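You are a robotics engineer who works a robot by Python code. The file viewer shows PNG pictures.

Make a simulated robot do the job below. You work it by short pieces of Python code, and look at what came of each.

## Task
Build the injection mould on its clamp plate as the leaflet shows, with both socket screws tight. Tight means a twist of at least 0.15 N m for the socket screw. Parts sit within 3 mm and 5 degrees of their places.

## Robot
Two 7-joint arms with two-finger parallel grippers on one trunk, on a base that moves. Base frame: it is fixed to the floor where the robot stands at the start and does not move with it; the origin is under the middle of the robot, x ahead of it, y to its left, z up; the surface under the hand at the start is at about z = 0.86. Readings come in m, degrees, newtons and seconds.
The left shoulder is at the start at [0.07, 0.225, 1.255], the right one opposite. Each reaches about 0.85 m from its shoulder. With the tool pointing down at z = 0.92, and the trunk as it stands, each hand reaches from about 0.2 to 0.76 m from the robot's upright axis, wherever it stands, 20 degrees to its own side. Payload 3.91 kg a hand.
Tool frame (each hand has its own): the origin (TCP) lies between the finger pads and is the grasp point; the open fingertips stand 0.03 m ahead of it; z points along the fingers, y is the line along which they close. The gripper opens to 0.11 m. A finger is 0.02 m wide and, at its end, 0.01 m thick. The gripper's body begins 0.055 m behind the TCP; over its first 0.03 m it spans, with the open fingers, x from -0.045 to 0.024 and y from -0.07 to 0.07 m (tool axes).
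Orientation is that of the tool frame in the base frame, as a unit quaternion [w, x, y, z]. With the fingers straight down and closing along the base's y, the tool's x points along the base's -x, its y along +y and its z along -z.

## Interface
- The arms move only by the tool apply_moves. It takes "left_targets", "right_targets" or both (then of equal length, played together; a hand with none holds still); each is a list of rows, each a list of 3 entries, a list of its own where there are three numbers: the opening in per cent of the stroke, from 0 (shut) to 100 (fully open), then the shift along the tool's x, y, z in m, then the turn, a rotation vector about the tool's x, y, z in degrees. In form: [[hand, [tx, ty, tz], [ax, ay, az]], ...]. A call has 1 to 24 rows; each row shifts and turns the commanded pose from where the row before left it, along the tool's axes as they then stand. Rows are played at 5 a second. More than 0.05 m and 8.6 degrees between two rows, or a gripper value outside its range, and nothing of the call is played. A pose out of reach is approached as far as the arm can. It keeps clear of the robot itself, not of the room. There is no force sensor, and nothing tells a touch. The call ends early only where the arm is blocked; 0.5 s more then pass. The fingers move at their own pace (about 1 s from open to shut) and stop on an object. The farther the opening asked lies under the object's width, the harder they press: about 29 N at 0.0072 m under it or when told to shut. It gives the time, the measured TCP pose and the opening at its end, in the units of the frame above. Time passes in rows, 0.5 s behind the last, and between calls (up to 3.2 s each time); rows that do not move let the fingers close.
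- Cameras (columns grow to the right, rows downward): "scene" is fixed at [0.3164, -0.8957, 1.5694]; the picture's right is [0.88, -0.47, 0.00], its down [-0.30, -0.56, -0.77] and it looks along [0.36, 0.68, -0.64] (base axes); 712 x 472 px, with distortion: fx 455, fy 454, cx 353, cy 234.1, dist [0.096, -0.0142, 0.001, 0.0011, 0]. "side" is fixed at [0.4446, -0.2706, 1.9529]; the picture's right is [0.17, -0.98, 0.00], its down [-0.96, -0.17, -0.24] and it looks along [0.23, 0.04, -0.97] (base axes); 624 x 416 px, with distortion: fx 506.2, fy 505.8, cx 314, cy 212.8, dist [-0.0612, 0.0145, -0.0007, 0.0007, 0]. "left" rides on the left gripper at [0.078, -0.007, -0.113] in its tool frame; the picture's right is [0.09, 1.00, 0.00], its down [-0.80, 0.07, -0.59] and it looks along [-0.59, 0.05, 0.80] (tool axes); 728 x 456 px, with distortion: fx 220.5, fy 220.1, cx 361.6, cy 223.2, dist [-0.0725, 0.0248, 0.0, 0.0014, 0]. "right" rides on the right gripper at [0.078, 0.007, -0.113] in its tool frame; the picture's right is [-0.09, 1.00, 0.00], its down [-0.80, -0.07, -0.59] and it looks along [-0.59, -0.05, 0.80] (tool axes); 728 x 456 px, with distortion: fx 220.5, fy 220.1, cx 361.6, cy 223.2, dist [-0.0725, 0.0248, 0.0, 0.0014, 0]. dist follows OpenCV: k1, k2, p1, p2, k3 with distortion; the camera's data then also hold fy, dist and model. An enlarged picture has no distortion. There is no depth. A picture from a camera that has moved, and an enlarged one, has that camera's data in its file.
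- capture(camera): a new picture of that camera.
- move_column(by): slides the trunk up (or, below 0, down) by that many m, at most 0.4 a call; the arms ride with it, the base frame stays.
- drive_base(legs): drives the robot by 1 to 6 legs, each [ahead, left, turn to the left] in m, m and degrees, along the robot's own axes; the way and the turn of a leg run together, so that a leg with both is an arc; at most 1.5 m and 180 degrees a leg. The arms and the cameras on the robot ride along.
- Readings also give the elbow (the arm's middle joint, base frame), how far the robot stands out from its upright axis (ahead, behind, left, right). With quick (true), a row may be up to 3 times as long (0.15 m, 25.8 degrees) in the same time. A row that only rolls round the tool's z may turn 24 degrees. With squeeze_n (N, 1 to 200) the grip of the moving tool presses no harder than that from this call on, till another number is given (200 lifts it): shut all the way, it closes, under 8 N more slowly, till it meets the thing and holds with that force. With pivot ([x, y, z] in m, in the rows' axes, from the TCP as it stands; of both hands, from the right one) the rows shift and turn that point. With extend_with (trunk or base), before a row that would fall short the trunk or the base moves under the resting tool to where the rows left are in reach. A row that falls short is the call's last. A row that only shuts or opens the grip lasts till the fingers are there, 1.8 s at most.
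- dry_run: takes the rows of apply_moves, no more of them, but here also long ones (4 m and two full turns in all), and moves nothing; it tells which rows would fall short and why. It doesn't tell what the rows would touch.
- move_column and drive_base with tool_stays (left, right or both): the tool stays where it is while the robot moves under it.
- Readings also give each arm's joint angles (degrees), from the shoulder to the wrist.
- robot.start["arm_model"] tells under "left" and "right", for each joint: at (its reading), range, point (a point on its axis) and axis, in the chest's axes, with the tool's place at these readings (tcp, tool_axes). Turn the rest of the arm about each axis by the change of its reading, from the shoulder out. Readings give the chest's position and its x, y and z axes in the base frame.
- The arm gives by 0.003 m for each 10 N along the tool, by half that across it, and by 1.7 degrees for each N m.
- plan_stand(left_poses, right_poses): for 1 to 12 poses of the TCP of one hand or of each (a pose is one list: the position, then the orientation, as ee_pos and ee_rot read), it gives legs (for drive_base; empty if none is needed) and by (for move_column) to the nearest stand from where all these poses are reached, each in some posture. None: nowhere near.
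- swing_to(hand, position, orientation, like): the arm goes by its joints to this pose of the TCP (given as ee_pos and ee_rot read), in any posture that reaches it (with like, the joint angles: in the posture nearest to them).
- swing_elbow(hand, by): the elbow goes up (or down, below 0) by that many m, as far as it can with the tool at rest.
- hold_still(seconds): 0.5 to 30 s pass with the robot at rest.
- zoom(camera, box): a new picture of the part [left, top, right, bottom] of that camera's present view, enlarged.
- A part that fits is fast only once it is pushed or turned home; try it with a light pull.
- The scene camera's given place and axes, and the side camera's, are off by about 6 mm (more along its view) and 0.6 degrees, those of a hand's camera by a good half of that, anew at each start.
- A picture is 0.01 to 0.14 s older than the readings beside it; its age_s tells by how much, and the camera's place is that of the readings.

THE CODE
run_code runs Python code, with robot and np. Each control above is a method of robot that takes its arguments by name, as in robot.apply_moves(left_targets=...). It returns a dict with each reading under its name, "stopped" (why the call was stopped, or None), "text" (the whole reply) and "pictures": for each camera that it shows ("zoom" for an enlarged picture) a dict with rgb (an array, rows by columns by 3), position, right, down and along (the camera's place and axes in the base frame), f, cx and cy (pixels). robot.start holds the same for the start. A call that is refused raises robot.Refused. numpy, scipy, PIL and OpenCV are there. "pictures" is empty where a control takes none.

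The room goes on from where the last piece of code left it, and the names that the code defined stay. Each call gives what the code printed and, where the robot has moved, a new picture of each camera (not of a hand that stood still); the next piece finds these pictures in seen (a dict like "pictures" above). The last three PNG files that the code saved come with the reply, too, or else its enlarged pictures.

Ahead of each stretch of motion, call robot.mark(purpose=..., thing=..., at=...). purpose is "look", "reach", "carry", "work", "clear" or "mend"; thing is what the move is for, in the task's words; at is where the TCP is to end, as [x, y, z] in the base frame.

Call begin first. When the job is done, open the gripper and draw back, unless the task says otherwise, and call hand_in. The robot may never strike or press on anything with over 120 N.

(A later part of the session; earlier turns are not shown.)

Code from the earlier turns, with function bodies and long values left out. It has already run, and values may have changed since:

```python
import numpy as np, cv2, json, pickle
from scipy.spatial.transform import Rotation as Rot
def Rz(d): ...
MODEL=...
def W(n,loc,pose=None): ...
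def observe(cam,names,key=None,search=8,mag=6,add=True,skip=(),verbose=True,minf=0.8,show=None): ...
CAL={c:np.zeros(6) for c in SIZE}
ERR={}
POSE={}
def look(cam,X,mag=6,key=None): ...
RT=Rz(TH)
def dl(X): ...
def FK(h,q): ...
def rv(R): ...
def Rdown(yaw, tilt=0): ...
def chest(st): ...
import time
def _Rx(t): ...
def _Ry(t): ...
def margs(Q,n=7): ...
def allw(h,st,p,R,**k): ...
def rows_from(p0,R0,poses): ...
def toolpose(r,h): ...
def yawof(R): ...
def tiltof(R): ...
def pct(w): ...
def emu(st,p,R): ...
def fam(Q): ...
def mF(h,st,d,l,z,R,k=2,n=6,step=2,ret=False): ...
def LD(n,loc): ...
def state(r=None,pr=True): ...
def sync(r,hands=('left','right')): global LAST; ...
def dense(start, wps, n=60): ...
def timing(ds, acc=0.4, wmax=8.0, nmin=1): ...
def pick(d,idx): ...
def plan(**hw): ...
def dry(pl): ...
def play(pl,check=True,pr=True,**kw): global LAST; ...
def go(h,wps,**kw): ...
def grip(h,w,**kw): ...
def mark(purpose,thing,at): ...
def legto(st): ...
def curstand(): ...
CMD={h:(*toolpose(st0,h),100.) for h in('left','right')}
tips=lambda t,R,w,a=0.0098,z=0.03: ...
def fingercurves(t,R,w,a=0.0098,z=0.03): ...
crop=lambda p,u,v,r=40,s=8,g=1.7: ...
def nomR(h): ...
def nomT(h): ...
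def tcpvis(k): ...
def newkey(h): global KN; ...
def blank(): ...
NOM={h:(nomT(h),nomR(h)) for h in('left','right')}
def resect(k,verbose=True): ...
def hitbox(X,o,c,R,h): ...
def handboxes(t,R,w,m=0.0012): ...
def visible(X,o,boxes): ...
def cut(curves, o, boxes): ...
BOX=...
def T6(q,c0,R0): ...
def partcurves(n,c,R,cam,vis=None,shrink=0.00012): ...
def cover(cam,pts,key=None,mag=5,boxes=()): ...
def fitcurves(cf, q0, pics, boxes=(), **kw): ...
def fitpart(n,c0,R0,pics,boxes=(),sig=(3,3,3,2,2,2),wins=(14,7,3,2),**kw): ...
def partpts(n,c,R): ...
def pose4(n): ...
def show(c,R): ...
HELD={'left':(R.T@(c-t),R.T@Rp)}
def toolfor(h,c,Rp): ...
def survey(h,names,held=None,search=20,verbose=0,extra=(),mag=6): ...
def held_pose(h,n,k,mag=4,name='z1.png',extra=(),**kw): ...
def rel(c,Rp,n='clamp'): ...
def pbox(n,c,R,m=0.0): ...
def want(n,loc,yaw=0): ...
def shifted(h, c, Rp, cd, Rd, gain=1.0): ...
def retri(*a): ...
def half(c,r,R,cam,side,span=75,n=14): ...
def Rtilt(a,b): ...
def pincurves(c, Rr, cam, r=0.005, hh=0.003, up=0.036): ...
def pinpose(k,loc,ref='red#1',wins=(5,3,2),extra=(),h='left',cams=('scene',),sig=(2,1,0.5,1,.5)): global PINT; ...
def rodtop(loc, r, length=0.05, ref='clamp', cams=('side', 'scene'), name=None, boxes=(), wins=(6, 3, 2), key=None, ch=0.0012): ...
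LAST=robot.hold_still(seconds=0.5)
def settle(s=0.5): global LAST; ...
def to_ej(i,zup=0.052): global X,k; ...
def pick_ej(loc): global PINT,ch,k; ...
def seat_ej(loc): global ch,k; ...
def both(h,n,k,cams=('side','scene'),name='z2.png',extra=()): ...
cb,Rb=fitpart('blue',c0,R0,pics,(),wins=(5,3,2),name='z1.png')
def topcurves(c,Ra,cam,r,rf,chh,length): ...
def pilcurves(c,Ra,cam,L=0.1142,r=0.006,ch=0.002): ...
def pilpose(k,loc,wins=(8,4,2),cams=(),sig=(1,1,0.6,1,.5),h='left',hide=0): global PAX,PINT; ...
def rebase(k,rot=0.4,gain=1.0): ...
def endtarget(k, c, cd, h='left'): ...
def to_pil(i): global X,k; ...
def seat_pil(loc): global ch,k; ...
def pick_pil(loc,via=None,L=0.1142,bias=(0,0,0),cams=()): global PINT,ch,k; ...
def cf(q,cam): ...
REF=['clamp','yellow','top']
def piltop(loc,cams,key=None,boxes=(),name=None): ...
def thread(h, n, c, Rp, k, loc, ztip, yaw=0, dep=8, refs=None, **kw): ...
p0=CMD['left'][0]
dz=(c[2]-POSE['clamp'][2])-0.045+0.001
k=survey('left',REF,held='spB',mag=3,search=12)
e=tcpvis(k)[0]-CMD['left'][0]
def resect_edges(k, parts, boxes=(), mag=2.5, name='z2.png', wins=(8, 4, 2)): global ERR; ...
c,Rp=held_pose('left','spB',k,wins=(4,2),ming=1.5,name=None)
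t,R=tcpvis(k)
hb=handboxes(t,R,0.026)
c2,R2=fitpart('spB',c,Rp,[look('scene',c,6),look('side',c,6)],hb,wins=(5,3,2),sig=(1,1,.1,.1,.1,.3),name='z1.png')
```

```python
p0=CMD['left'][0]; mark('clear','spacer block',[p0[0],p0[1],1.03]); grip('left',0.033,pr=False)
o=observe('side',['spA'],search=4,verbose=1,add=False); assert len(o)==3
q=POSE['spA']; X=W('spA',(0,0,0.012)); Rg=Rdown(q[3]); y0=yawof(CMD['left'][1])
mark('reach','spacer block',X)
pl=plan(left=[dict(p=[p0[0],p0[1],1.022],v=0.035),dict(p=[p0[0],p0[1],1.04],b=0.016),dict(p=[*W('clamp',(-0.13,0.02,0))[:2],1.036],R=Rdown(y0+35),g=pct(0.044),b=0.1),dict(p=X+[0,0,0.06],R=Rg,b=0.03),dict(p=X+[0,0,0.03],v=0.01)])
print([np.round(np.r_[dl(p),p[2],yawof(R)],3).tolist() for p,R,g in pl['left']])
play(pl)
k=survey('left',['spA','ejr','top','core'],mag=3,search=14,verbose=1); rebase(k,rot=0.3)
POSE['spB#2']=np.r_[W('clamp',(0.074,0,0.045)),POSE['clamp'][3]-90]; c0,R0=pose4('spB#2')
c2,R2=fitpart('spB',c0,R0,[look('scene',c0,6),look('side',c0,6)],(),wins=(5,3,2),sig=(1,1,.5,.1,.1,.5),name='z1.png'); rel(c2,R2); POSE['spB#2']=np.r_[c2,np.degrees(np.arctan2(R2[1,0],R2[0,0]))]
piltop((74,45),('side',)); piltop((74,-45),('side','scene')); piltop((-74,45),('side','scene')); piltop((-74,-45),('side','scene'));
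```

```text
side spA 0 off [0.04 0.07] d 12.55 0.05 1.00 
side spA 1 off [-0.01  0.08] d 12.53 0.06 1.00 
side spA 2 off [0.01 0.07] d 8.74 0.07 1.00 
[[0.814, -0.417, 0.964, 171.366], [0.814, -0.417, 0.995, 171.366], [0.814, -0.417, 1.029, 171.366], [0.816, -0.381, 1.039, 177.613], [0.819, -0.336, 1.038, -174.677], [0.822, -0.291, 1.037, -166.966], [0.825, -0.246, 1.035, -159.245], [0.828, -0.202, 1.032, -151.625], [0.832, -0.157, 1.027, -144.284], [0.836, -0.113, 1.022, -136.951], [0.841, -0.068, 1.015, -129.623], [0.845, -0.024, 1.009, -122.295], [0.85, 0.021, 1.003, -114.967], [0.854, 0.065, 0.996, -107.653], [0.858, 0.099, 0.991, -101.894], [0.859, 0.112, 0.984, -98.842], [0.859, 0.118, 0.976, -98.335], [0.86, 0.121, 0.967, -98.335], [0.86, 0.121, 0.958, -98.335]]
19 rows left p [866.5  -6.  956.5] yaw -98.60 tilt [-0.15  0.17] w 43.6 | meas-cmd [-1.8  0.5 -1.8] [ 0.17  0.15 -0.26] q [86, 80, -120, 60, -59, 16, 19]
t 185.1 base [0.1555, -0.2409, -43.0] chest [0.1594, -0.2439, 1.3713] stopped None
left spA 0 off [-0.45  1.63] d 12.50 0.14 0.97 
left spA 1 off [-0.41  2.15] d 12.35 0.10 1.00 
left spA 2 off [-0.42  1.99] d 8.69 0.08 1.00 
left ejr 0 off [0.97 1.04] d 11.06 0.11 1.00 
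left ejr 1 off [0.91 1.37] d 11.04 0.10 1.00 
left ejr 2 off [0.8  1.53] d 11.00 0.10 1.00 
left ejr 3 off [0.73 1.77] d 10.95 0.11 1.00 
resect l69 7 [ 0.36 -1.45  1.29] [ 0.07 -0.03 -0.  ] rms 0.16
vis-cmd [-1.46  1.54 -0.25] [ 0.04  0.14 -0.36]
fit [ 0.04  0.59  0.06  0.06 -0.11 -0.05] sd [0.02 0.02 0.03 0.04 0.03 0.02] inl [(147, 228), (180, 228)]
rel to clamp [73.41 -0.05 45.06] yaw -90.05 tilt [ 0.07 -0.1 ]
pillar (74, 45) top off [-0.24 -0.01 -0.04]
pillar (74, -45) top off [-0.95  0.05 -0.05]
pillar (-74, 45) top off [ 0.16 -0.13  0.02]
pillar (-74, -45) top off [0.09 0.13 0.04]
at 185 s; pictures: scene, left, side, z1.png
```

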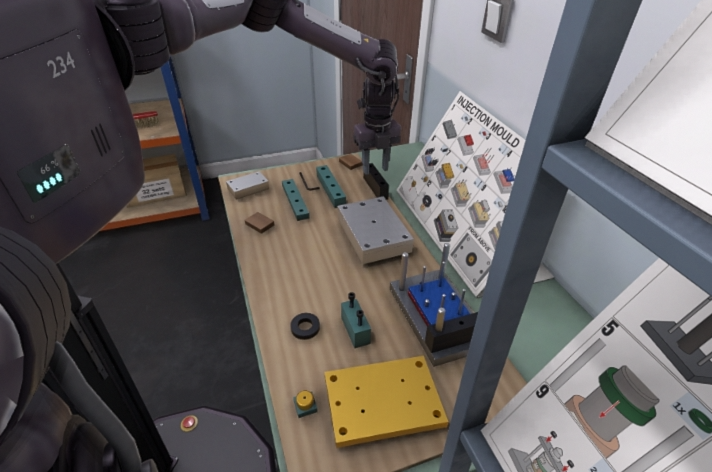

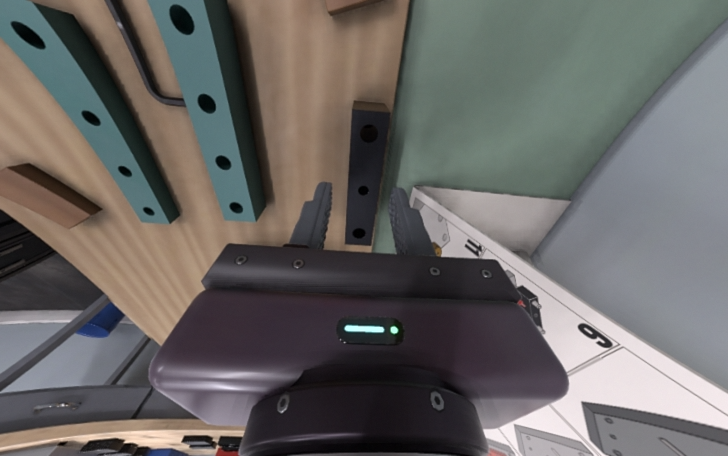

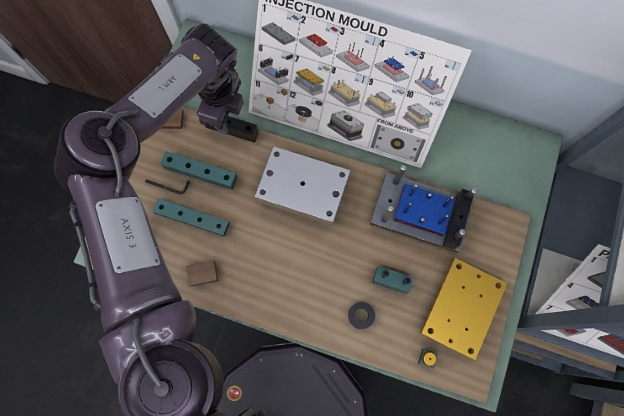

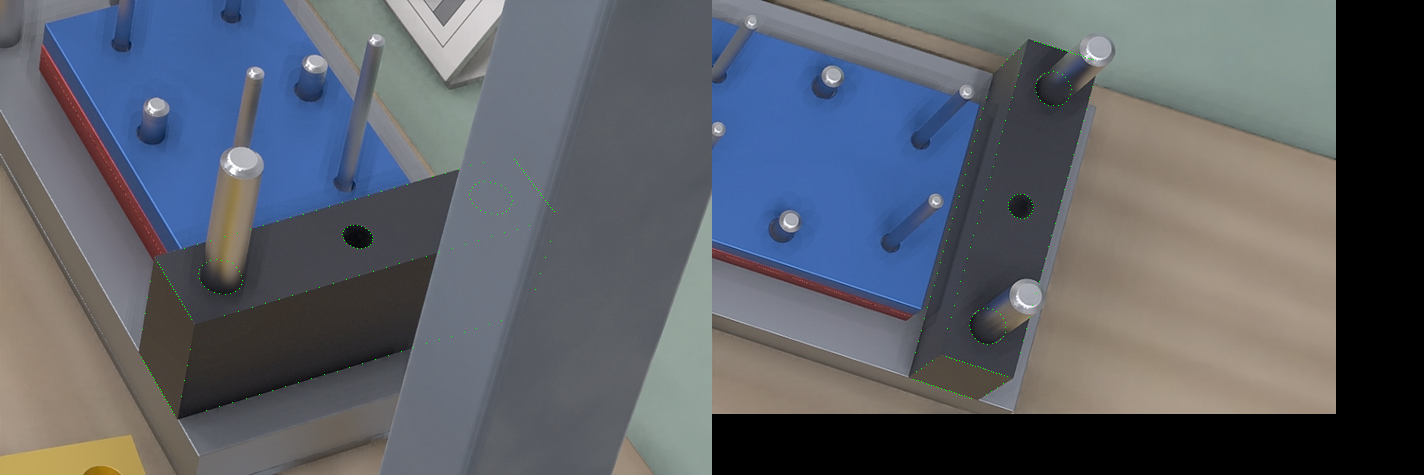

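```python
go('left',[dict(p=X+[0,0,0.01],R=Rg,v=0.01,g=pct(0.04)),dict(p=X,v=0.007)],pr=False)
grip('left',0.0)
k=survey('left',['ejr','top','core'],mag=3,search=12); t,R=tcpvis(k); c0,R0=pose4('spA'); HELD['left']=(R.T@(c0-t),R.T@R0); HELD['left'][0][1]=-0.0002
c,Rp=held_pose('left','spA',k,wins=(10,4,2),ming=1.5); rebase(k,rot=0.3,gain=0.6)
p0=CMD['left'][0]; y0=yawof(CMD['left'][1])
pt,Rt=toolfor('left',*want('clamp',(-74,0,96.2+45+8),-90))
mark('carry','spacer block',toolfor('left',*want('clamp',(-74,0,45),-90))[0])
pl=plan(left=[dict(p=p0+[0,0,0.085],v=0.03,b=0.04),dict(p=[*W('clamp',(-0.18,0.005,0))[:2],1.064],R=Rdown(y0-68),b=0.05),dict(p=pt+[0,0,0.010],R=Rt,b=0.008),dict(p=pt,v=0.006)])
print([np.round(np.r_[dl(p),p[2],yawof(R)],3).tolist() for p,R,g in pl['left']]); print(dry(pl))
```

```text
1 rows left p [868.2  -6.1 927.2] yaw -98.28 tilt [-0.1  -0.24] w 25.9 | meas-cmd [-0.1  0.4 -1.1] [-0.24  0.1   0.06] q [80, 76, -121, 57, -53, 19, 22]
t 187.3 base [0.1555, -0.2409, -43.0] chest [0.1593, -0.2438, 1.3713] stopped None
resect l70 3 [0.3  0.04 0.2 ] [ 0.02 -0.01  0.06] rms 0.08
fit [ 0.08  0.37  0.06 -0.04  0.08  0.05] sd [0.02 0.01 0.06 0.02 0.08 0.03] inl [(94, 141), (46, 141)]
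held [868.5   -6.12 916.35] yaw -98.28 tilt [0.08 0.04] in tool [ 0.38 -0.17 11.14]
vis-cmd [ 0.37 -0.01 -0.8 ] [-0.22 -0.02  0.14]
[[0.86, 0.121, 0.941, -98.294], [0.86, 0.121, 0.968, -98.294], [0.859, 0.117, 0.996, -98.294], [0.857, 0.102, 1.013, -102.142], [0.852, 0.074, 1.021, -109.613], [0.847, 0.042, 1.027, -117.178], [0.841, 0.01, 1.033, -124.743], [0.836, -0.021, 1.038, -132.308], [0.83, -0.053, 1.044, -139.873], [0.825, -0.085, 1.05, -147.438], [0.82, -0.116, 1.055, -155.003], [0.815, -0.148, 1.06, -162.568], [0.811, -0.182, 1.063, -170.133], [0.809, -0.218, 1.064, -177.698], [0.807, -0.249, 1.064, 175.81], [0.806, -0.265, 1.063, 172.151], [0.806, -0.269, 1.059, 171.397], [0.806, -0.27, 1.053, 171.397]]
every row is in reach
at 187 s; pictures: scene, left, side, z1.png
```

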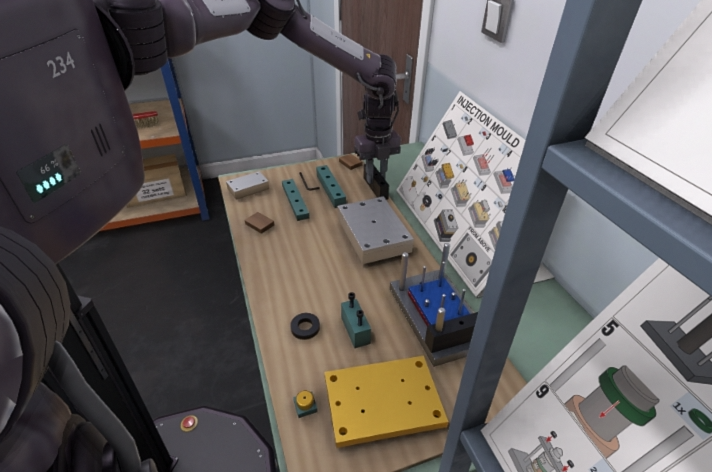

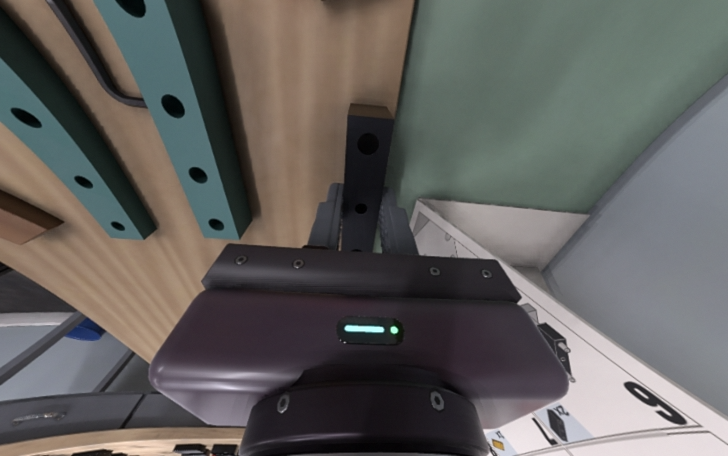

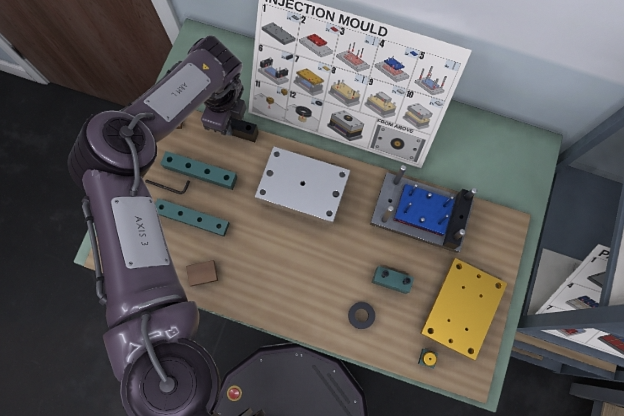

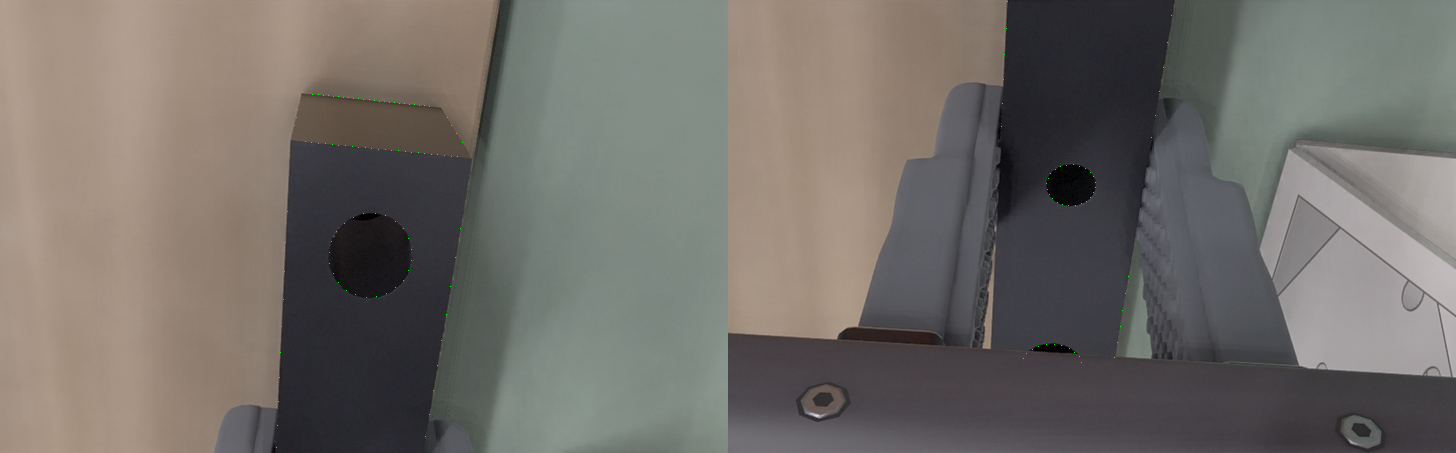

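```python
play(pl); settle()
REF=['clamp','yellow','top','spB#2']
k=survey('left',REF,held='spA',mag=3,search=14,verbose=1,extra=[pbox('spB',*pose4('spB#2'),-0.001)])
c,Rp=both('left','spA',k)
```

```text
18 rows left p [ 759.7 -384.7 1052.1] yaw 171.74 tilt [-0.2   0.47] w 25.9 | meas-cmd [ 2.2  0.4 -1.3] [0.57 0.02 0.34] q [100, 47, -115, 83, -74, 9, -19]
t 192.0 base [0.1555, -0.2409, -43.0] chest [0.1602, -0.2454, 1.3657] stopped None
left yellow 0 off [1.3  2.99] d 12.38 0.04 1.00 
left yellow 2 off [0.86 2.15] d 12.47 0.06 1.00 
left top 0 off [-1.04 -0.65] d 13.25 0.10 1.00 
left top 1 off [-0.75 -0.  ] d 13.29 0.07 1.00 
left top 2 off [-0.44 -0.64] d 13.05 0.08 1.00 
left top 3 off [-0.11 -0.12] d 13.07 0.06 1.00 
left top 4 off [-0.7  -0.68] d 14.97 0.09 1.00 
left top 5 off [-0.4  -0.04] d 14.99 0.05 1.00 
left top 6 off [-0.55 -0.42] d 10.77 0.08 1.00 
left spB#2 1 off [0.5  1.88] d 12.45 0.15 0.81 
left spB#2 2 off [-0.05  1.91] d 8.55 0.06 1.00 
resect l71 11 [ 1.09 -0.29  1.79] [-0.12  0.02 -0.03] rms 0.15
fit [-0.05 -0.04 -0.08 -0.03 -0.11  0.06] sd [0.01 0.02 0.05 0.09 0.03 0.03] inl [(89, 141), (45, 141)]
held [ 759.56 -386.12 1041.42] yaw 171.77 tilt [ 0.04 -0.28] in tool [ 0.33 -0.13 11.23]
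rel to clamp [-73.11   1.84 148.38] yaw -89.54 tilt [0.28 0.08]
fit [-0.13  0.12 -0.17  0.16  0.12  0.04] sd [0.02 0.04 0.04 0.05 0.03 0.04] inl [(101, 102), (153, 153)]
rel to clamp [-73.21   1.7  148.2 ] yaw -89.51 tilt [0.41 0.22]
at 192 s; pictures: scene, left, side, z2.png
```

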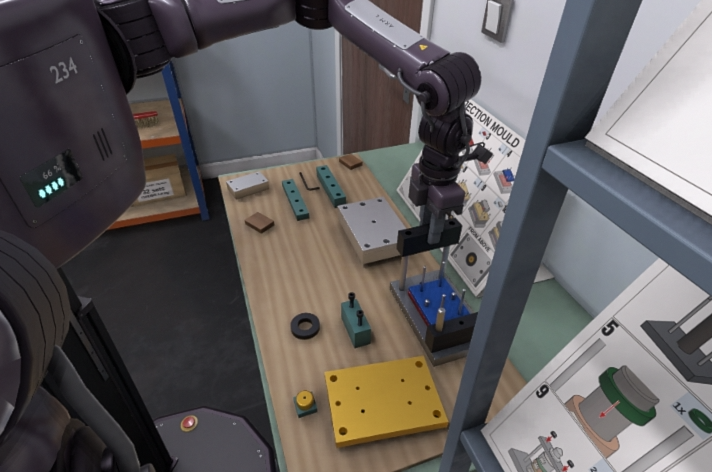

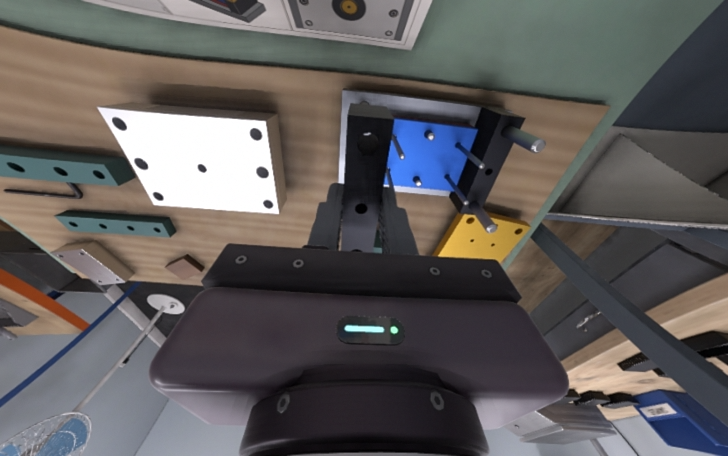

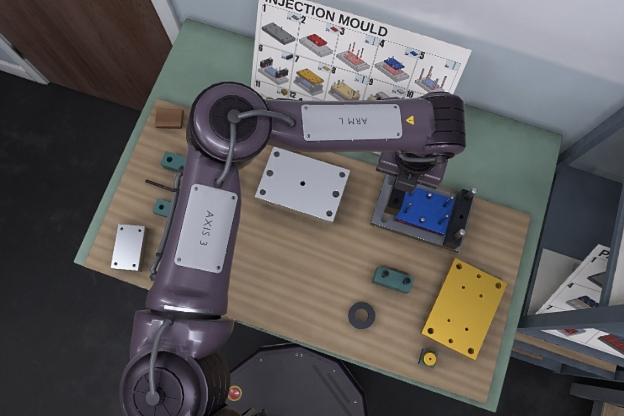

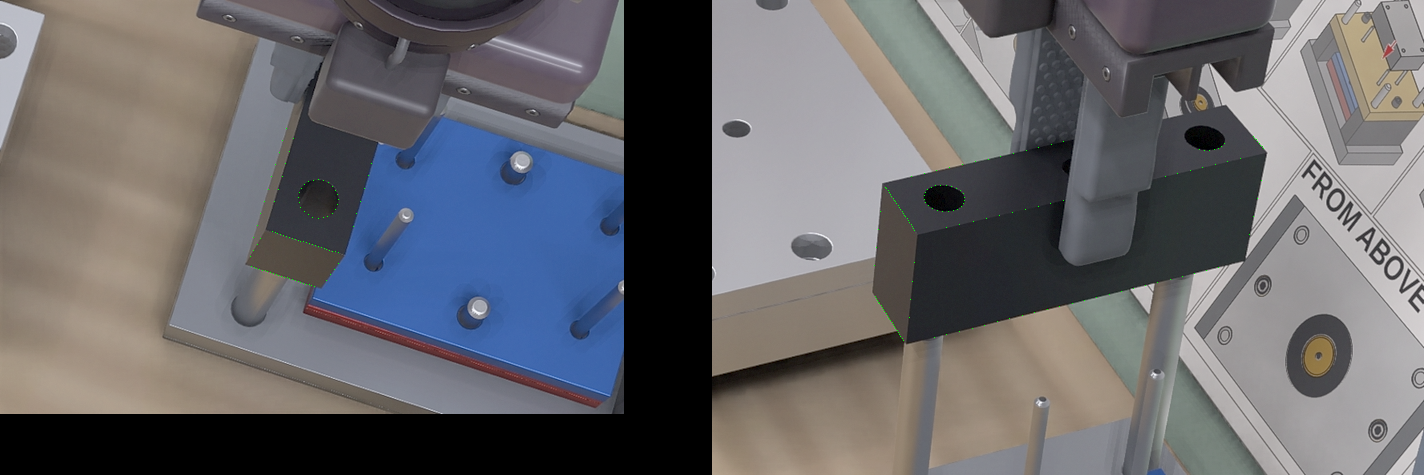

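```python
k,c,Rp=thread('left','spA',c,Rp,k,(-73.9,0),96.2+45,-90,ming=1.5,name=None)
e=tcpvis(k)[0]-CMD['left'][0]; assert e[2]<0.002
go('left',[dict(p=CMD['left'][0]+[-e[0]/2,-e[1]/2,-(c[2]-POSE['clamp'][2]-0.054)],v=0.014)],pr=False)
def fixedpose(h,n,k,cams=('side','scene'),name='z1.png',sig=(1.5,1.5,1.5,.4,.4,.5),extra=()):
    t,R=tcpvis(k); a,Ra=HELD[h]; c,Rp=t+R@a,R@Ra; hb=handboxes(t,R,LAST[h+'_grip_width'])+list(extra)
    c2,R2=fitpart(n,c,Rp,[look(cm,c,6) for cm in cams],hb,wins=(6,3,2),sig=sig,name=name); rel(c2,R2); return c2,R2
k=survey('left',REF,held='spA',mag=3,search=12); print('vis-cmd',(tcpvis(k)[0]-CMD['left'][0])*1e3)
c,Rp=fixedpose('left','spA',k)
```

```text
vis-cmd [ 1.77 -1.18 -0.74] [0.31 0.14 0.4 ]
resect l72 10 [-0.25 -1.75  1.56] [-0.11  0.11 -0.05] rms 0.17
fit [-0.01  0.01  0.02 -0.05  0.06 -0.01] sd [0.01 0.02 0.05 0.1  0.03 0.03] inl [(90, 141), (48, 141)]
held [ 756.71 -384.83 1026.99] yaw 171.26 tilt [-0.03  0.44] in tool [ 0.32 -0.14 11.21]
rel to clamp [-73.96  -1.16 133.94] yaw -90.06 tilt [-0.43 -0.09]
vis-cmd [-1.2088  0.3609  0.6334]
resect l73 6 [ 1.15 -1.45  1.35] [-0.02 -0.   -0.04] rms 0.14
vis-cmd [-0.6482  0.6278 -0.2822]
fit [ 0.05 -0.02 -0.34  0.32  0.07  0.01] sd [0.03 0.05 0.06 0.07 0.04 0.06] inl [(92, 101), (103, 131)]
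rel to clamp [-74.21   0.03  52.74] yaw -90.00 tilt [-0.09 -0.01]
at 196 s; pictures: scene, left, side, z1.png
```

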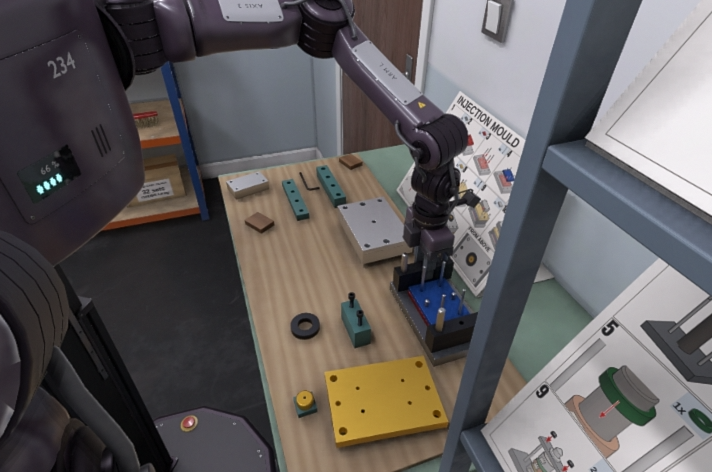

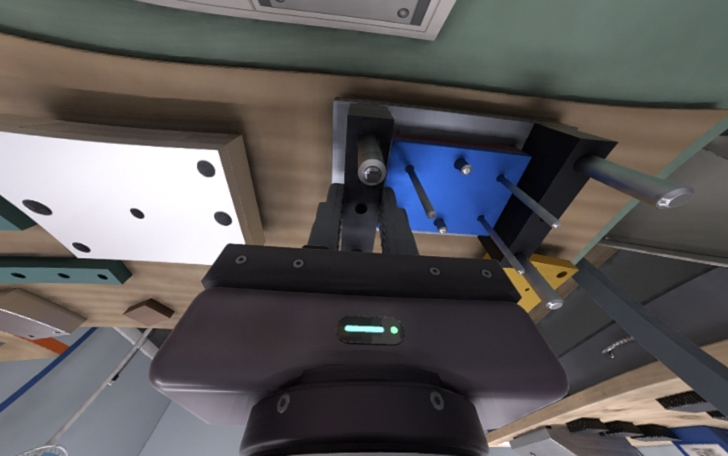

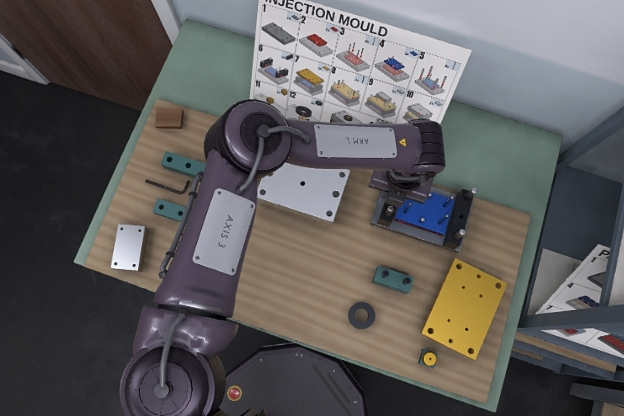

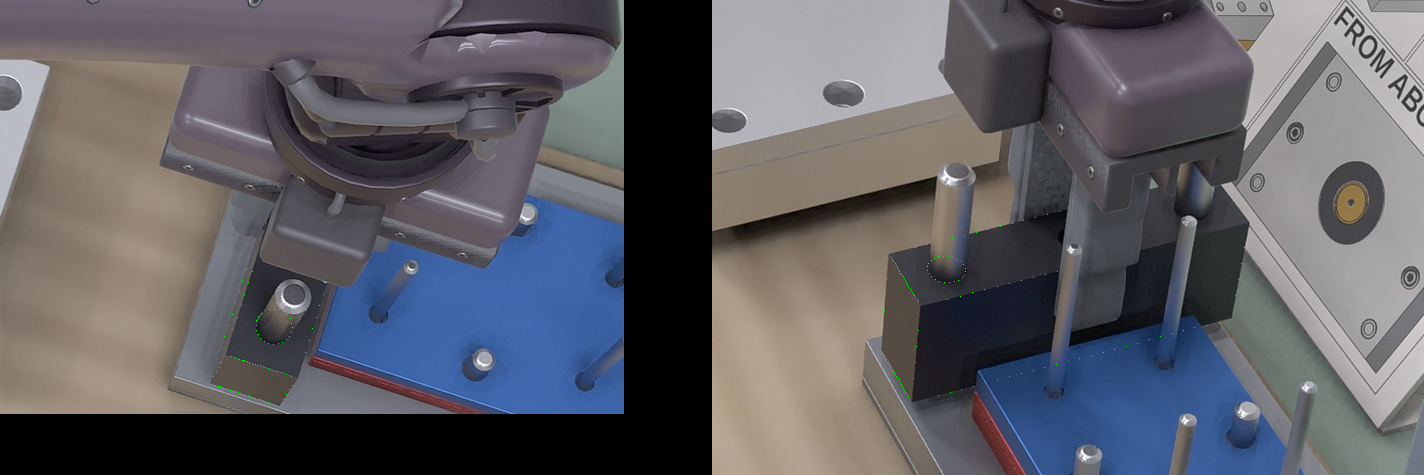

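```python
dz=(c[2]-POSE['clamp'][2])-0.045+0.001
go('left',[dict(p=CMD['left'][0]+pose4('clamp')[1]@[0.0002,0,-dz],v=0.003)],pr=False)
k=survey('left',REF,held='spA',mag=3,search=12); print('vis-cmd',(tcpvis(k)[0]-CMD['left'][0])*1e3)
c,Rp=fixedpose('left','spA',k); state()
import pickle
def dump(): pickle.dump(dict(POSE=POSE,CAL=CAL,ERR=ERR,NOM=NOM,CMD=CMD,HELD=HELD,BOX=BOX,MODEL=MODEL),open('state.pkl','wb'))
dump()
```

```text
resect l74 7 [ 0.22 -0.78 -0.6 ] [-0.19  0.08 -0.02] rms 0.22
vis-cmd [-0.6288  0.6147  0.9668]
fit [-0.08  0.07 -0.41  0.34  0.12  0.01] sd [0.03 0.06 0.06 0.07 0.04 0.07] inl [(92, 101), (101, 131)]
rel to clamp [-74.08  -0.1   45.18] yaw -90.06 tilt [-0.07  0.09]
left p [ 756.  -384.9  949.7] yaw 171.28 tilt [-0.03 -0.34] w 25.9 | meas-cmd [-2.2  0.7  0.8] [ 0.01 -0.09  0.22] q [87, 43, -117, 75, -61, 5, -22]
right p [ 244.5 -803.1 1204.6] yaw -43.07 tilt [-0.02  0.26] w 109.9 | meas-cmd [ 1.2 -0.6 -1.4] [0.15 0.06 0.  ] q [-26, 131, 23, 109, -68, 30, 133]
t 196.8 base [0.1555, -0.2409, -43.0] chest [0.1595, -0.2459, 1.3715] stopped None
at 197 s; pictures: scene, left, side, z1.png
```

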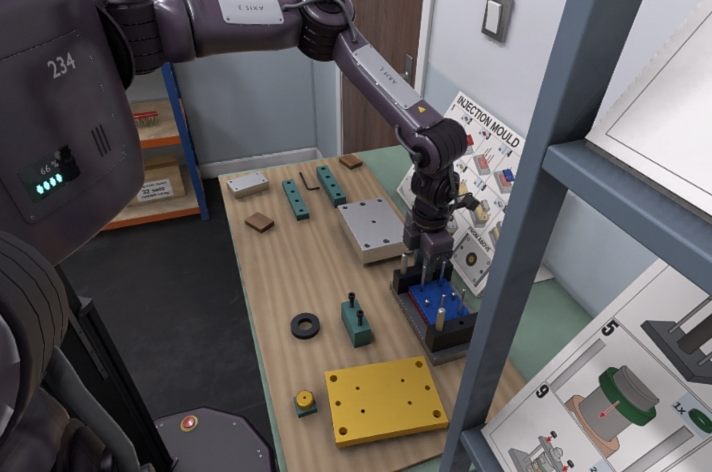

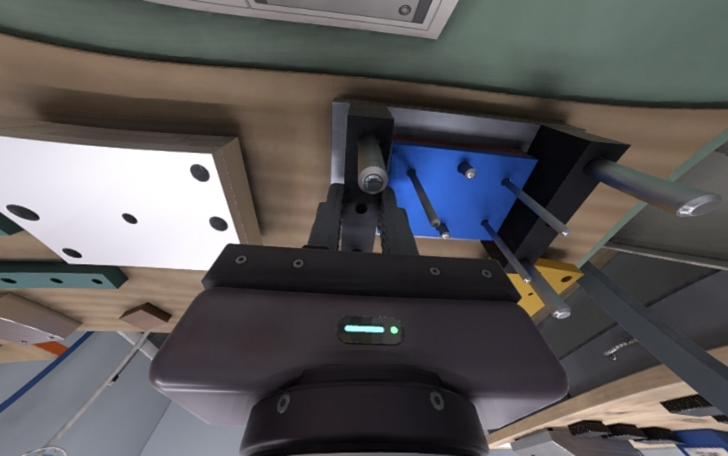

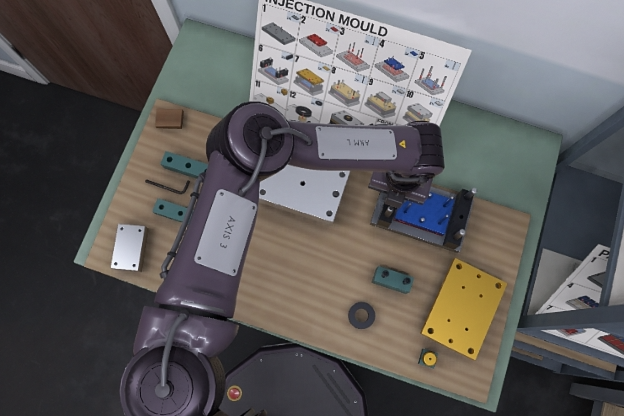

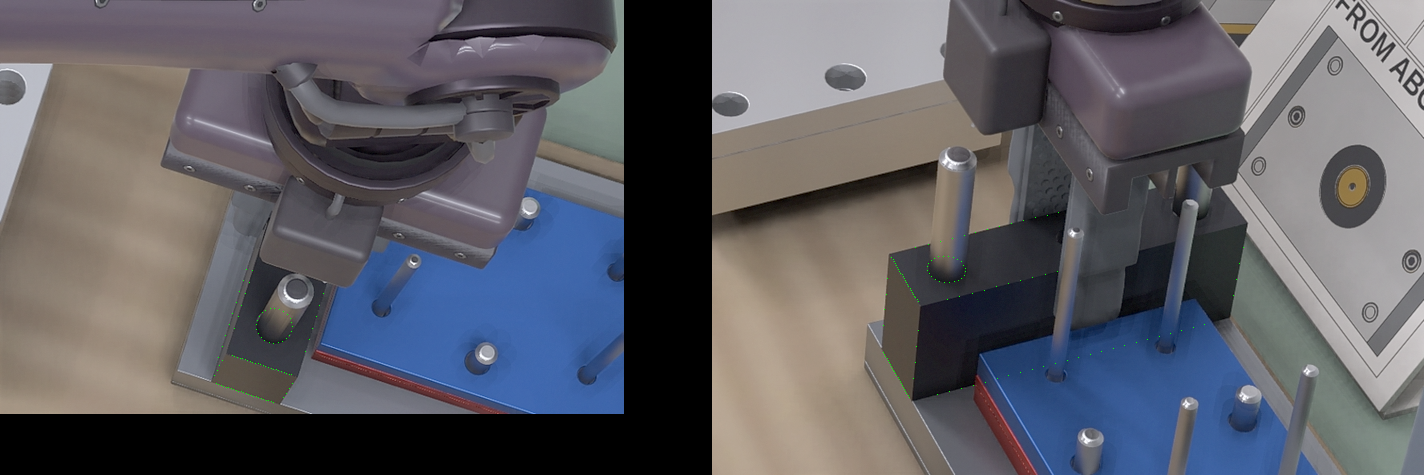

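```python
lib15 = r'''
def joints_pts(h,Q):
    # shoulder, elbow, joint 5, joint 6 (chest axes) for rows of joint angles
    Q=np.radians(np.atleast_2d(Q)); c,s=np.cos(Q[:,2]),np.sin(Q[:,2]); Z_=np.zeros((len(Q),3,3)); Z_[:,0,0]=c;Z_[:,1,1]=c;Z_[:,0,1]=-s;Z_[:,1,0]=s;Z_[:,2,2]=1
    R3=_Ry(-Q[:,0])@_Rx(Q[:,1])@Z_; S_=np.tile([0.0651,0.225,0],(len(Q),1)); E=S_+R3@np.array([0.02,0,-0.3]); R4=R3@_Ry(-Q[:,3]); J5=E+R4@np.array([-0.02,0,-0.285]); J6=J5+(R4@_Rx(Q[:,4]))@np.array([0,0,-0.075])
    return np.stack([S_,E,J5,J6],1)*[1,1 if h=='left' else -1,1]
def spheres(h,st,Q):
    P=joints_pts(h,Q); c,Rc=chest(st); P=(P@Rc.T+c)@RT; out=[];rad=[]
    for a,b,r0,r1,n in((0,1,0.06,0.06,5),(1,2,0.055,0.045,7),(2,3,0.058,0.052,3)):
        for t in np.linspace(0,1,n): out.append(P[:,a]*(1-t)+P[:,b]*t); rad.append(r0+(r1-r0)*t)
    return np.stack(out,1),np.array(rad)
def shelfclear(h,st,Q):
    P,r=spheres(h,st,Q); a=np.maximum(0.64-P[...,0],0); b=np.maximum(P[...,1]+0.63,0)
    return (np.hypot(a,b)-r).min(1)
def armclear(st,ql,qr):
    A,ra=spheres('left',st,ql);Bq,rb=spheres('right',st,qr); return (np.linalg.norm(A[0][:,None]-Bq[0][None],axis=-1)-ra[:,None]-rb[None]).min()
'''
open('lib15.py','w').write(lib15); exec(lib15)
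print(joints_pts('left',LAST['left_joint angles'])[0],FK('left',LAST['left_joint angles'])[2][[1,3,4,5]])
def hands_for(c,yaw,flipR=True,u=0.097,dz=0.015):
    R=Rz(yaw); return (c+R@[-u,0,dz],Rdown(yaw)),(c+R@[u,0,dz],Rdown(yaw+(0 if flipR else 180)))
qy=POSE['yellow']; qc=POSE['clamp']; y0=qy[3]-360
path=[(qy[:3],y0),(qy[:3]+[0,0,0.09],y0)]+[(np.r_[qy[:2]+(qc[:2]-qy[:2])*t,1.018],y0+(qc[3]-y0)*t) for t in(0.25,0.5,0.75,1)]+[(np.r_[qc[:2],0.954],qc[3])]
def bestfam(h,st,p,R,k,ret=False):
    Q=allw(h,st,p,R,step=3); Q=Q[fam(Q)==k]
    if not len(Q): return (-9,None) if ret else -9
    s=np.minimum(margs(Q,7),shelfclear(h,st,Q)*400); return (s.max(),Q[s.argmax()]) if ret else s.max()
res={k:[] for k in range(4)}
t0=time.time()
for l in np.arange(-0.46,-0.2,0.02):
    for hd in range(-25,11,5):
        for z in (1.22,1.26,1.30,1.34,1.38):
            st=(0.19,l,hd,z); HP=[hands_for(*pp) for pp in path]; ml=[bestfam('left',st,*hp[0],2) for hp in HP]
            if min(ml)<2: continue
            for kf in range(4):
                mr=[bestfam('right',st,*hp[1],kf) for hp in HP]; res[kf].append((min(ml+mr),st,np.round(ml).astype(int),np.round(mr).astype(int)))
for kf in range(4):
    res[kf].sort(key=lambda a:-a[0]); print('right family',['D','B','A-','A+'][kf])
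    for r in res[kf][:5]: print('  ',round(r[0],1),np.round(r[1],2),r[2],r[3])
print(time.time()-t0)
```

```text
[[ 0.0651  0.225   0.    ]
 [ 0.2969  0.4154 -0.0201]
 [ 0.5221  0.3027 -0.1551]
 [ 0.5265  0.3082 -0.2298]] [[ 0.0651  0.2263  0.0002]
 [ 0.297   0.4167 -0.0193]
 [ 0.5227  0.3039 -0.1533]
 [ 0.5274  0.3093 -0.228 ]]
right family D
   -9 [  0.19  -0.46 -25.     1.26] [21 18 13  9  6  4 10] [ 1 -9 -9 -9 -9 -9 -9]
   -9 [  0.19  -0.46 -25.     1.3 ] [23 19 15 12  9  9 15] [ 7 -9 -9 -9 -9 -9 -9]
   -9 [  0.19  -0.46 -25.     1.34] [24 21 18 15 14 12 18] [13 -9 -9 -9 -9 -9 -9]
   -9 [  0.19  -0.46 -25.     1.38] [27 22 20 18 18 16 24] [14  5  4 -9 -9 -9 -9]
   -9 [  0.19  -0.46 -20.     1.22] [21 18 14 10  7  6  9] [-9 -9 -9 -9 -9 -9 -9]
right family B
   -9 [  0.19  -0.46 -25.     1.26] [21 18 13  9  6  4 10] [-9 -9 -9 -9 -9 -9 -9]
   -9 [  0.19  -0.46 -25.     1.3 ] [23 19 15 12  9  9 15] [-9 -9 -9 -9 -9 -9 -9]
   -9 [  0.19  -0.46 -25.     1.34] [24 21 18 15 14 12 18] [-9 -9 -9 -9 -9 -9 -9]
   -9 [  0.19  -0.46 -25.     1.38] [27 22 20 18 18 16 24] [ 0 -9 -9 -9 -9 -9 -9]
   -9 [  0.19  -0.46 -20.     1.22] [21 18 14 10  7  6  9] [-9 -9 -9 -9 -9 -9 -9]
right family A-
   11.1 [ 0.19 -0.42  0.    1.22] [11 11 18 15 15 13 16] [20 19 25 20 14 14 14]
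   10.9 [ 0.19 -0.44  0.    1.26] [14 15 18 18 15 15 18] [16 22 26 17 11 11 11]
   10.6 [ 0.19 -0.38 -5.    1.26] [11 12 18 18 16 15 18] [24 20 24 21 15 12 12]
   10.6 [ 0.19 -0.38 -5.    1.22] [11 11 18 16 15 14 17] [22 19 25 23 18 11 12]
   10.3 [ 0.19 -0.42  0.    1.26] [10 11 18 18 16 15 18] [15 20 25 17 10 15 13]
right family A+
   -9 [  0.19  -0.46 -25.     1.26] [21 18 13  9  6  4 10] [-9 -9 -9 -9 -9 -9 -9]
   -9 [  0.19  -0.46 -25.     1.3 ] [23 19 15 12  9  9 15] [-9 -9 -9 -9 -9 -9 -9]
   -9 [  0.19  -0.46 -25.     1.34] [24 21 18 15 14 12 18] [-9 -9 -9 -9 -9 -9 -9]
   -9 [  0.19  -0.46 -25.     1.38] [27 22 20 18 18 16 24] [-9 -9 -9 -9 -9 -9 -9]
   -9 [  0.19  -0.46 -20.     1.22] [21 18 14 10  7  6  9] [-9 -9 -9 -9 -9 -9 -9]
30.98953151702881
at 197 s; pictures: none, as the robot has not moved
```

```python
HP=[hands_for(*pp) for pp in path]
for st in [(0.19,-0.38,-5,1.25),(0.195,-0.36,-7,1.25),(0.195,-0.34,-10,1.25),(0.195,-0.36,-7,1.30),(0.195,-0.40,-3,1.25),(0.195,-0.32,-12,1.25)]:
    print(st)
    for i,hp in enumerate(HP):
        s=''
        Ql=allw('left',st,*hp[0],step=1); Ql=Ql[fam(Ql)==2]; Qr=allw('right',st,*hp[1],step=1); Qr=Qr[fam(Qr)==2]
        if not len(Ql) or not len(Qr): print('  ',i,'none',len(Ql),len(Qr)); continue
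        ml=margs(Ql); mr=margs(Qr); cl=shelfclear('right',st,Qr); ok=mr>3
        print('  ',i,'L',int(ml.max()),Ql[ml.argmax()].round().astype(int),'R',int(mr.max()),Qr[mr.argmax()].round().astype(int),'shelf best %.0f range %.0f..%.0f'%(1e3*cl[mr.argmax()],1e3*cl[ok].min() if ok.any() else -99,1e3*cl[ok].max() if ok.any() else -99),'arms %.0f'%(1e3*armclear(st,Ql[ml.argmax()],Qr[mr.argmax()])))
```

```text
(0.19, -0.38, -5, 1.25)
   0 L 11 [  92  -12 -113   49  -73   17  -31] R 24 [ 107   18 -122  119  -59    2   11] shelf best 63 range 63..91 arms 27
   1 L 11 [ 107  -11 -118   57  -72   31  -25] R 19 [ 120   22 -115  125  -64   15   14] shelf best 92 range 77..142 arms 31
   2 L 19 [ 114   -3 -128   63  -65   39   -2] R 25 [ 128   20 -121  117  -59   24  -17] shelf best 84 range 62..115 arms 48
   3 L 17 [ 115    6 -129   66  -66   37   15] R 23 [ 125   16 -124  103  -60   27  -51] shelf best 53 range 30..86 arms 50
   4 L 16 [ 115   13 -130   68  -67   35   33] R 21 [ 119    7 -125   81  -63   33  -87] shelf best 33 range 12..62 arms 45
   5 L 16 [ 116   19 -131   70  -68   34   53] R 11 [ 110  -12 -135   45  -66   48 -125] shelf best 66 range 65..71 arms 22
   6 L 18 [ 107   20 -129   68  -65   27   54] R 11 [ 101  -11 -131   41  -67   39 -128] shelf best 59 range 59..63 arms 29
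(0.195, -0.36, -7, 1.25)
   0 L 10 [  92  -12 -113   49  -73   17  -29] R 23 [ 107   20 -122  120  -60    1    8] shelf best 73 range 69..94 arms 31
   1 L 11 [ 107  -11 -118   57  -72   31  -22] R 18 [ 119   24 -115  126  -65   15   11] shelf best 97 range 85..142 arms 34
   2 L 19 [ 115   -2 -127   64  -65   38    0] R 25 [ 128   21 -122  118  -59   24  -19] shelf best 89 range 67..115 arms 49
   3 L 18 [ 115    7 -129   68  -66   36   18] R 23 [ 125   16 -124  104  -60   27  -53] shelf best 58 range 35..90 arms 51
   4 L 17 [ 116   15 -130   71  -67   34   36] R 21 [ 119    7 -125   82  -63   32  -89] shelf best 38 range 17..67 arms 46
   5 L 16 [ 117   21 -130   73  -68   32   57] R 11 [ 109  -11 -132   44  -70   45 -130] shelf best 70 range 69..77 arms 22
   6 L 18 [ 108   21 -128   72  -65   26   57] R 12 [ 100  -11 -128   40  -70   36 -133] shelf best 63 range 63..69 arms 31
(0.195, -0.34, -10, 1.25)
   0 L 11 [  93  -11 -115   49  -72   18  -26] R 24 [ 108   20 -123  119  -59    2    4] shelf best 86 range 80..107 arms 33
   1 L 12 [ 107  -11 -120   57  -71   32  -20] R 19 [ 120   24 -116  125  -64   15    7] shelf best 109 range 95..142 arms 36
   2 L 19 [ 115   -1 -128   65  -65   38    2] R 24 [ 128   20 -122  116  -59   24  -23] shelf best 99 range 78..115 arms 49
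   3 L 18 [ 115    9 -129   69  -66   35   20] R 23 [ 124   16 -123  102  -61   27  -57] shelf best 66 range 45..96 arms 52
   4 L 17 [ 116   17 -130   73  -67   33   39] R 21 [ 118    6 -125   80  -63   33  -92] shelf best 50 range 30..77 arms 46
   5 L 16 [ 117   23 -130   76  -68   31   60] R 8 [ 110  -14 -138   43  -64   51 -128] shelf best 90 range 90..94 arms 24
   6 L 18 [ 109   24 -128   74  -65   24   60] R 8 [ 103  -14 -138   42  -60   45 -126] shelf best 84 range 84..95 arms 32
(0.195, -0.36, -7, 1.3)
   0 L 8 [  82  -14 -106   38  -75    6  -37] R 24 [  97   20 -122  115  -60   -6    3] shelf best 63 range 60..68 arms 26
   1 L 11 [  99  -12 -116   54  -72   24  -25] R 20 [ 112   22 -118  123  -63    7    9] shelf best 83 range 74..126 arms 32
   2 L 20 [ 108   -2 -126   63  -64   32    0] R 24 [ 119   20 -123  116  -59   16  -21] shelf best 73 range 56..108 arms 53
   3 L 19 [ 109    7 -128   67  -64   31   18] R 23 [ 117   16 -124  102  -60   20  -54] shelf best 45 range 25..76 arms 55
   4 L 18 [ 109   15 -128   70  -65   28   37] R 22 [ 112    8 -125   81  -62   26  -89] shelf best 27 range 8..58 arms 50
   5 L 18 [ 110   21 -128   72  -66   27   57] R 12 [ 101  -11 -127   41  -71   37 -133] shelf best 64 range 63..71 arms 29
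   6 L 20 [ 101   21 -126   68  -63   21   56] R 10 [  95  -12 -133   38  -63   36 -129] shelf best 67 range 67..82 arms 36
(0.195, -0.4, -3, 1.25)
   0 L 12 [  94  -11 -115   54  -71   18  -29] R 24 [ 107   17 -122  120  -59    2   15] shelf best 45 range 43..84 arms 29
   1 L 13 [ 108  -10 -118   61  -71   30  -24] R 18 [ 119   21 -113  125  -65   15   17] shelf best 73 range 56..142 arms 32
   2 L 19 [ 115   -2 -128   66  -64   39   -3] R 25 [ 128   19 -121  118  -58   24  -13] shelf best 75 range 51..115 arms 49
   3 L 18 [ 115    6 -129   67  -66   36   13] R 23 [ 125   16 -123  104  -60   27  -47] shelf best 43 range 21..80 arms 51
   4 L 16 [ 115   13 -130   68  -67   35   32] R 21 [ 120    7 -126   84  -62   33  -83] shelf best 22 range -1..54 arms 47
   5 L 16 [ 116   19 -131   70  -68   34   52] R 13 [ 109   -9 -130   47  -70   43 -126] shelf best 47 range 43..57 arms 23
   6 L 18 [ 107   19 -129   68  -65   27   52] R 14 [ 101   -9 -127   44  -69   35 -127] shelf best 39 range 37..49 arms 31
(0.195, -0.32, -12, 1.25)
   0 L 10 [  92  -13 -114   45  -73   18  -26] R 24 [ 107   22 -122  119  -60    2    0] shelf best 95 range 90..117 arms 33
   1 L 11 [ 107  -12 -120   54  -72   32  -20] R 19 [ 120   25 -117  124  -64   16    3] shelf best 118 range 105..142 arms 36
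   2 L 18 [ 115   -1 -128   64  -65   38    4] R 24 [ 128   21 -123  116  -59   24  -27] shelf best 107 range 86..115 arms 49
   3 L 18 [ 115    9 -129   69  -66   35   22] R 23 [ 124   16 -124  101  -61   27  -60] shelf best 74 range 53..102 arms 52
   4 L 17 [ 117   17 -130   74  -67   33   41] R 21 [ 118    5 -126   78  -63   34  -95] shelf best 60 range 40..84 arms 45
   5 L 16 [ 118   24 -130   77  -68   31   62] R 7 [ 109  -16 -139   41  -64   52 -131] shelf best 104 range 103..114 arms 23
   6 L 18 [ 109   25 -128   75  -65   24   62] R 7 [ 102  -16 -140   39  -60   47 -129] shelf best 98 range 97..115 arms 31
at 197 s; pictures: none, as the robot has not moved
```

```python
p0=CMD['left'][0]; mark('clear','spacer block',[p0[0],p0[1],1.05]); grip('left',0.033,pr=False)
go('left',[dict(p=[p0[0],p0[1],1.022],v=0.035),dict(p=[p0[0],p0[1],1.05],g=pct(0.06))])
ST2=(0.195,-0.345,-9.5,1.26); st=curstand(); print(st)
def hands_for(c,yaw,u=0.097,dz=0.015,lean=3.0):
    R=Rz(yaw); RL=Rdown(yaw,lean); RR=Rdown(yaw,-lean); tip=np.array([0,0,dz-0.03])
    return (c+R@[-u,0,0]+tip-0.03*RL[:,2],RL),(c+R@[u,0,0]+tip-0.03*RR[:,2],RR)
hl,hr=hands_for(qy[:3]+[0,0,0.15],y0,u=0.104); print(hl,hr,tiltof(hl[1]),tiltof(hr[1]))
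m,qr=bestfam('right',st,*hr,2,ret=True); print(m,qr)
q0=np.array(LAST['right_joint angles']); c_,Rc=chest(st)
for t in np.linspace(0,1,11):
    qq=q0+(qr-q0)*t; x,R,P,A=FK('right',qq); X_=Rc@x+c_; print(round(t,1),np.round(np.r_[dl(X_),X_[2]],3),np.round((Rc@R)[:,2],2),'shelf',shelfclear('right',st,qq).round(3),'arms',round(armclear(st,LAST['left_joint angles'],qq),3))
pl=plan(right=[dict(p=(CMD['right'][0]+hr[0])/2,R=Rdown(60),b=0.05),dict(p=hr[0],R=hr[1])]); print(len(pl['right']),dry(pl))
```

```text
5 rows left p [ 755.9 -384.3 1050.8] yaw 171.17 tilt [-0.26 -0.44] w 59.6 | meas-cmd [-2.3  1.3  0.8] [-0.09  0.15  0.1 ] q [98, 48, -113, 83, -73, 8, -20]
t 199.3 base [0.1555, -0.2409, -43.0] chest [0.1582, -0.2453, 1.3721] stopped None
(np.float64(0.1892113236714924), np.float64(-0.2154347580927501), -34.55, 1.3721)
(array([ 0.6555, -0.5994,  1.0662]), array([[ 0.955 , -0.2925, -0.05  ],
       [-0.2921, -0.9563,  0.0153],
       [-0.0523,  0.    , -0.9986]])) (array([ 0.4536, -0.5376,  1.0662]), array([[ 0.955 , -0.2925,  0.05  ],
       [-0.2921, -0.9563, -0.0153],
       [ 0.0523,  0.    , -0.9986]])) [-2.8675  0.877 ] [ 2.8675 -0.877 ]
25.284249754714224 [ 111.4147   10.9329 -121.7158  106.3182  -57.       10.1244  -22.6623]
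0.0 [ 0.362 -0.757  1.21 ] [ 0.   -0.01 -1.  ] shelf [0.227] arms 0.33
0.1 [ 0.318 -0.792  1.2  ] [ 0.15  0.03 -0.99] shelf [0.298] arms 0.33
0.2 [ 0.303 -0.792  1.167] [ 0.3   0.1  -0.95] shelf [0.339] arms 0.33
0.3 [ 0.326 -0.764  1.127] [ 0.43  0.2  -0.88] shelf [0.339] arms 0.33
0.4 [ 0.379 -0.711  1.1  ] [ 0.52  0.32 -0.79] shelf [0.299] arms 0.33
0.5 [ 0.442 -0.64   1.091] [ 0.53  0.45 -0.72] shelf [0.234] arms 0.33
0.6 [ 0.494 -0.558  1.096] [ 0.47  0.55 -0.69] shelf [0.167] arms 0.33
0.7 [ 0.523 -0.481  1.102] [ 0.35  0.58 -0.74] shelf [0.117] arms 0.33
0.8 [ 0.53  -0.43   1.095] [ 0.21  0.51 -0.84] shelf [0.115] arms 0.289
0.9 [ 0.527 -0.421  1.078] [ 0.11  0.3  -0.95] shelf [0.138] arms 0.248
1.0 [ 0.529 -0.465  1.068] [ 0.05 -0.02 -1.  ] shelf [0.154] arms 0.232
28 right hand would fall short: row 16, 17, 18, 19, 20, 21, 22, 23, 24 (row 16: joint 1, 2 at its end (1 is at the shoulder); short by 0.009 m and 4.0 degrees; another posture of the arm reaches the last pose; with extend_with the robot looks for a place from which the rows are in reach)
at 199 s; pictures: scene, left, side
```

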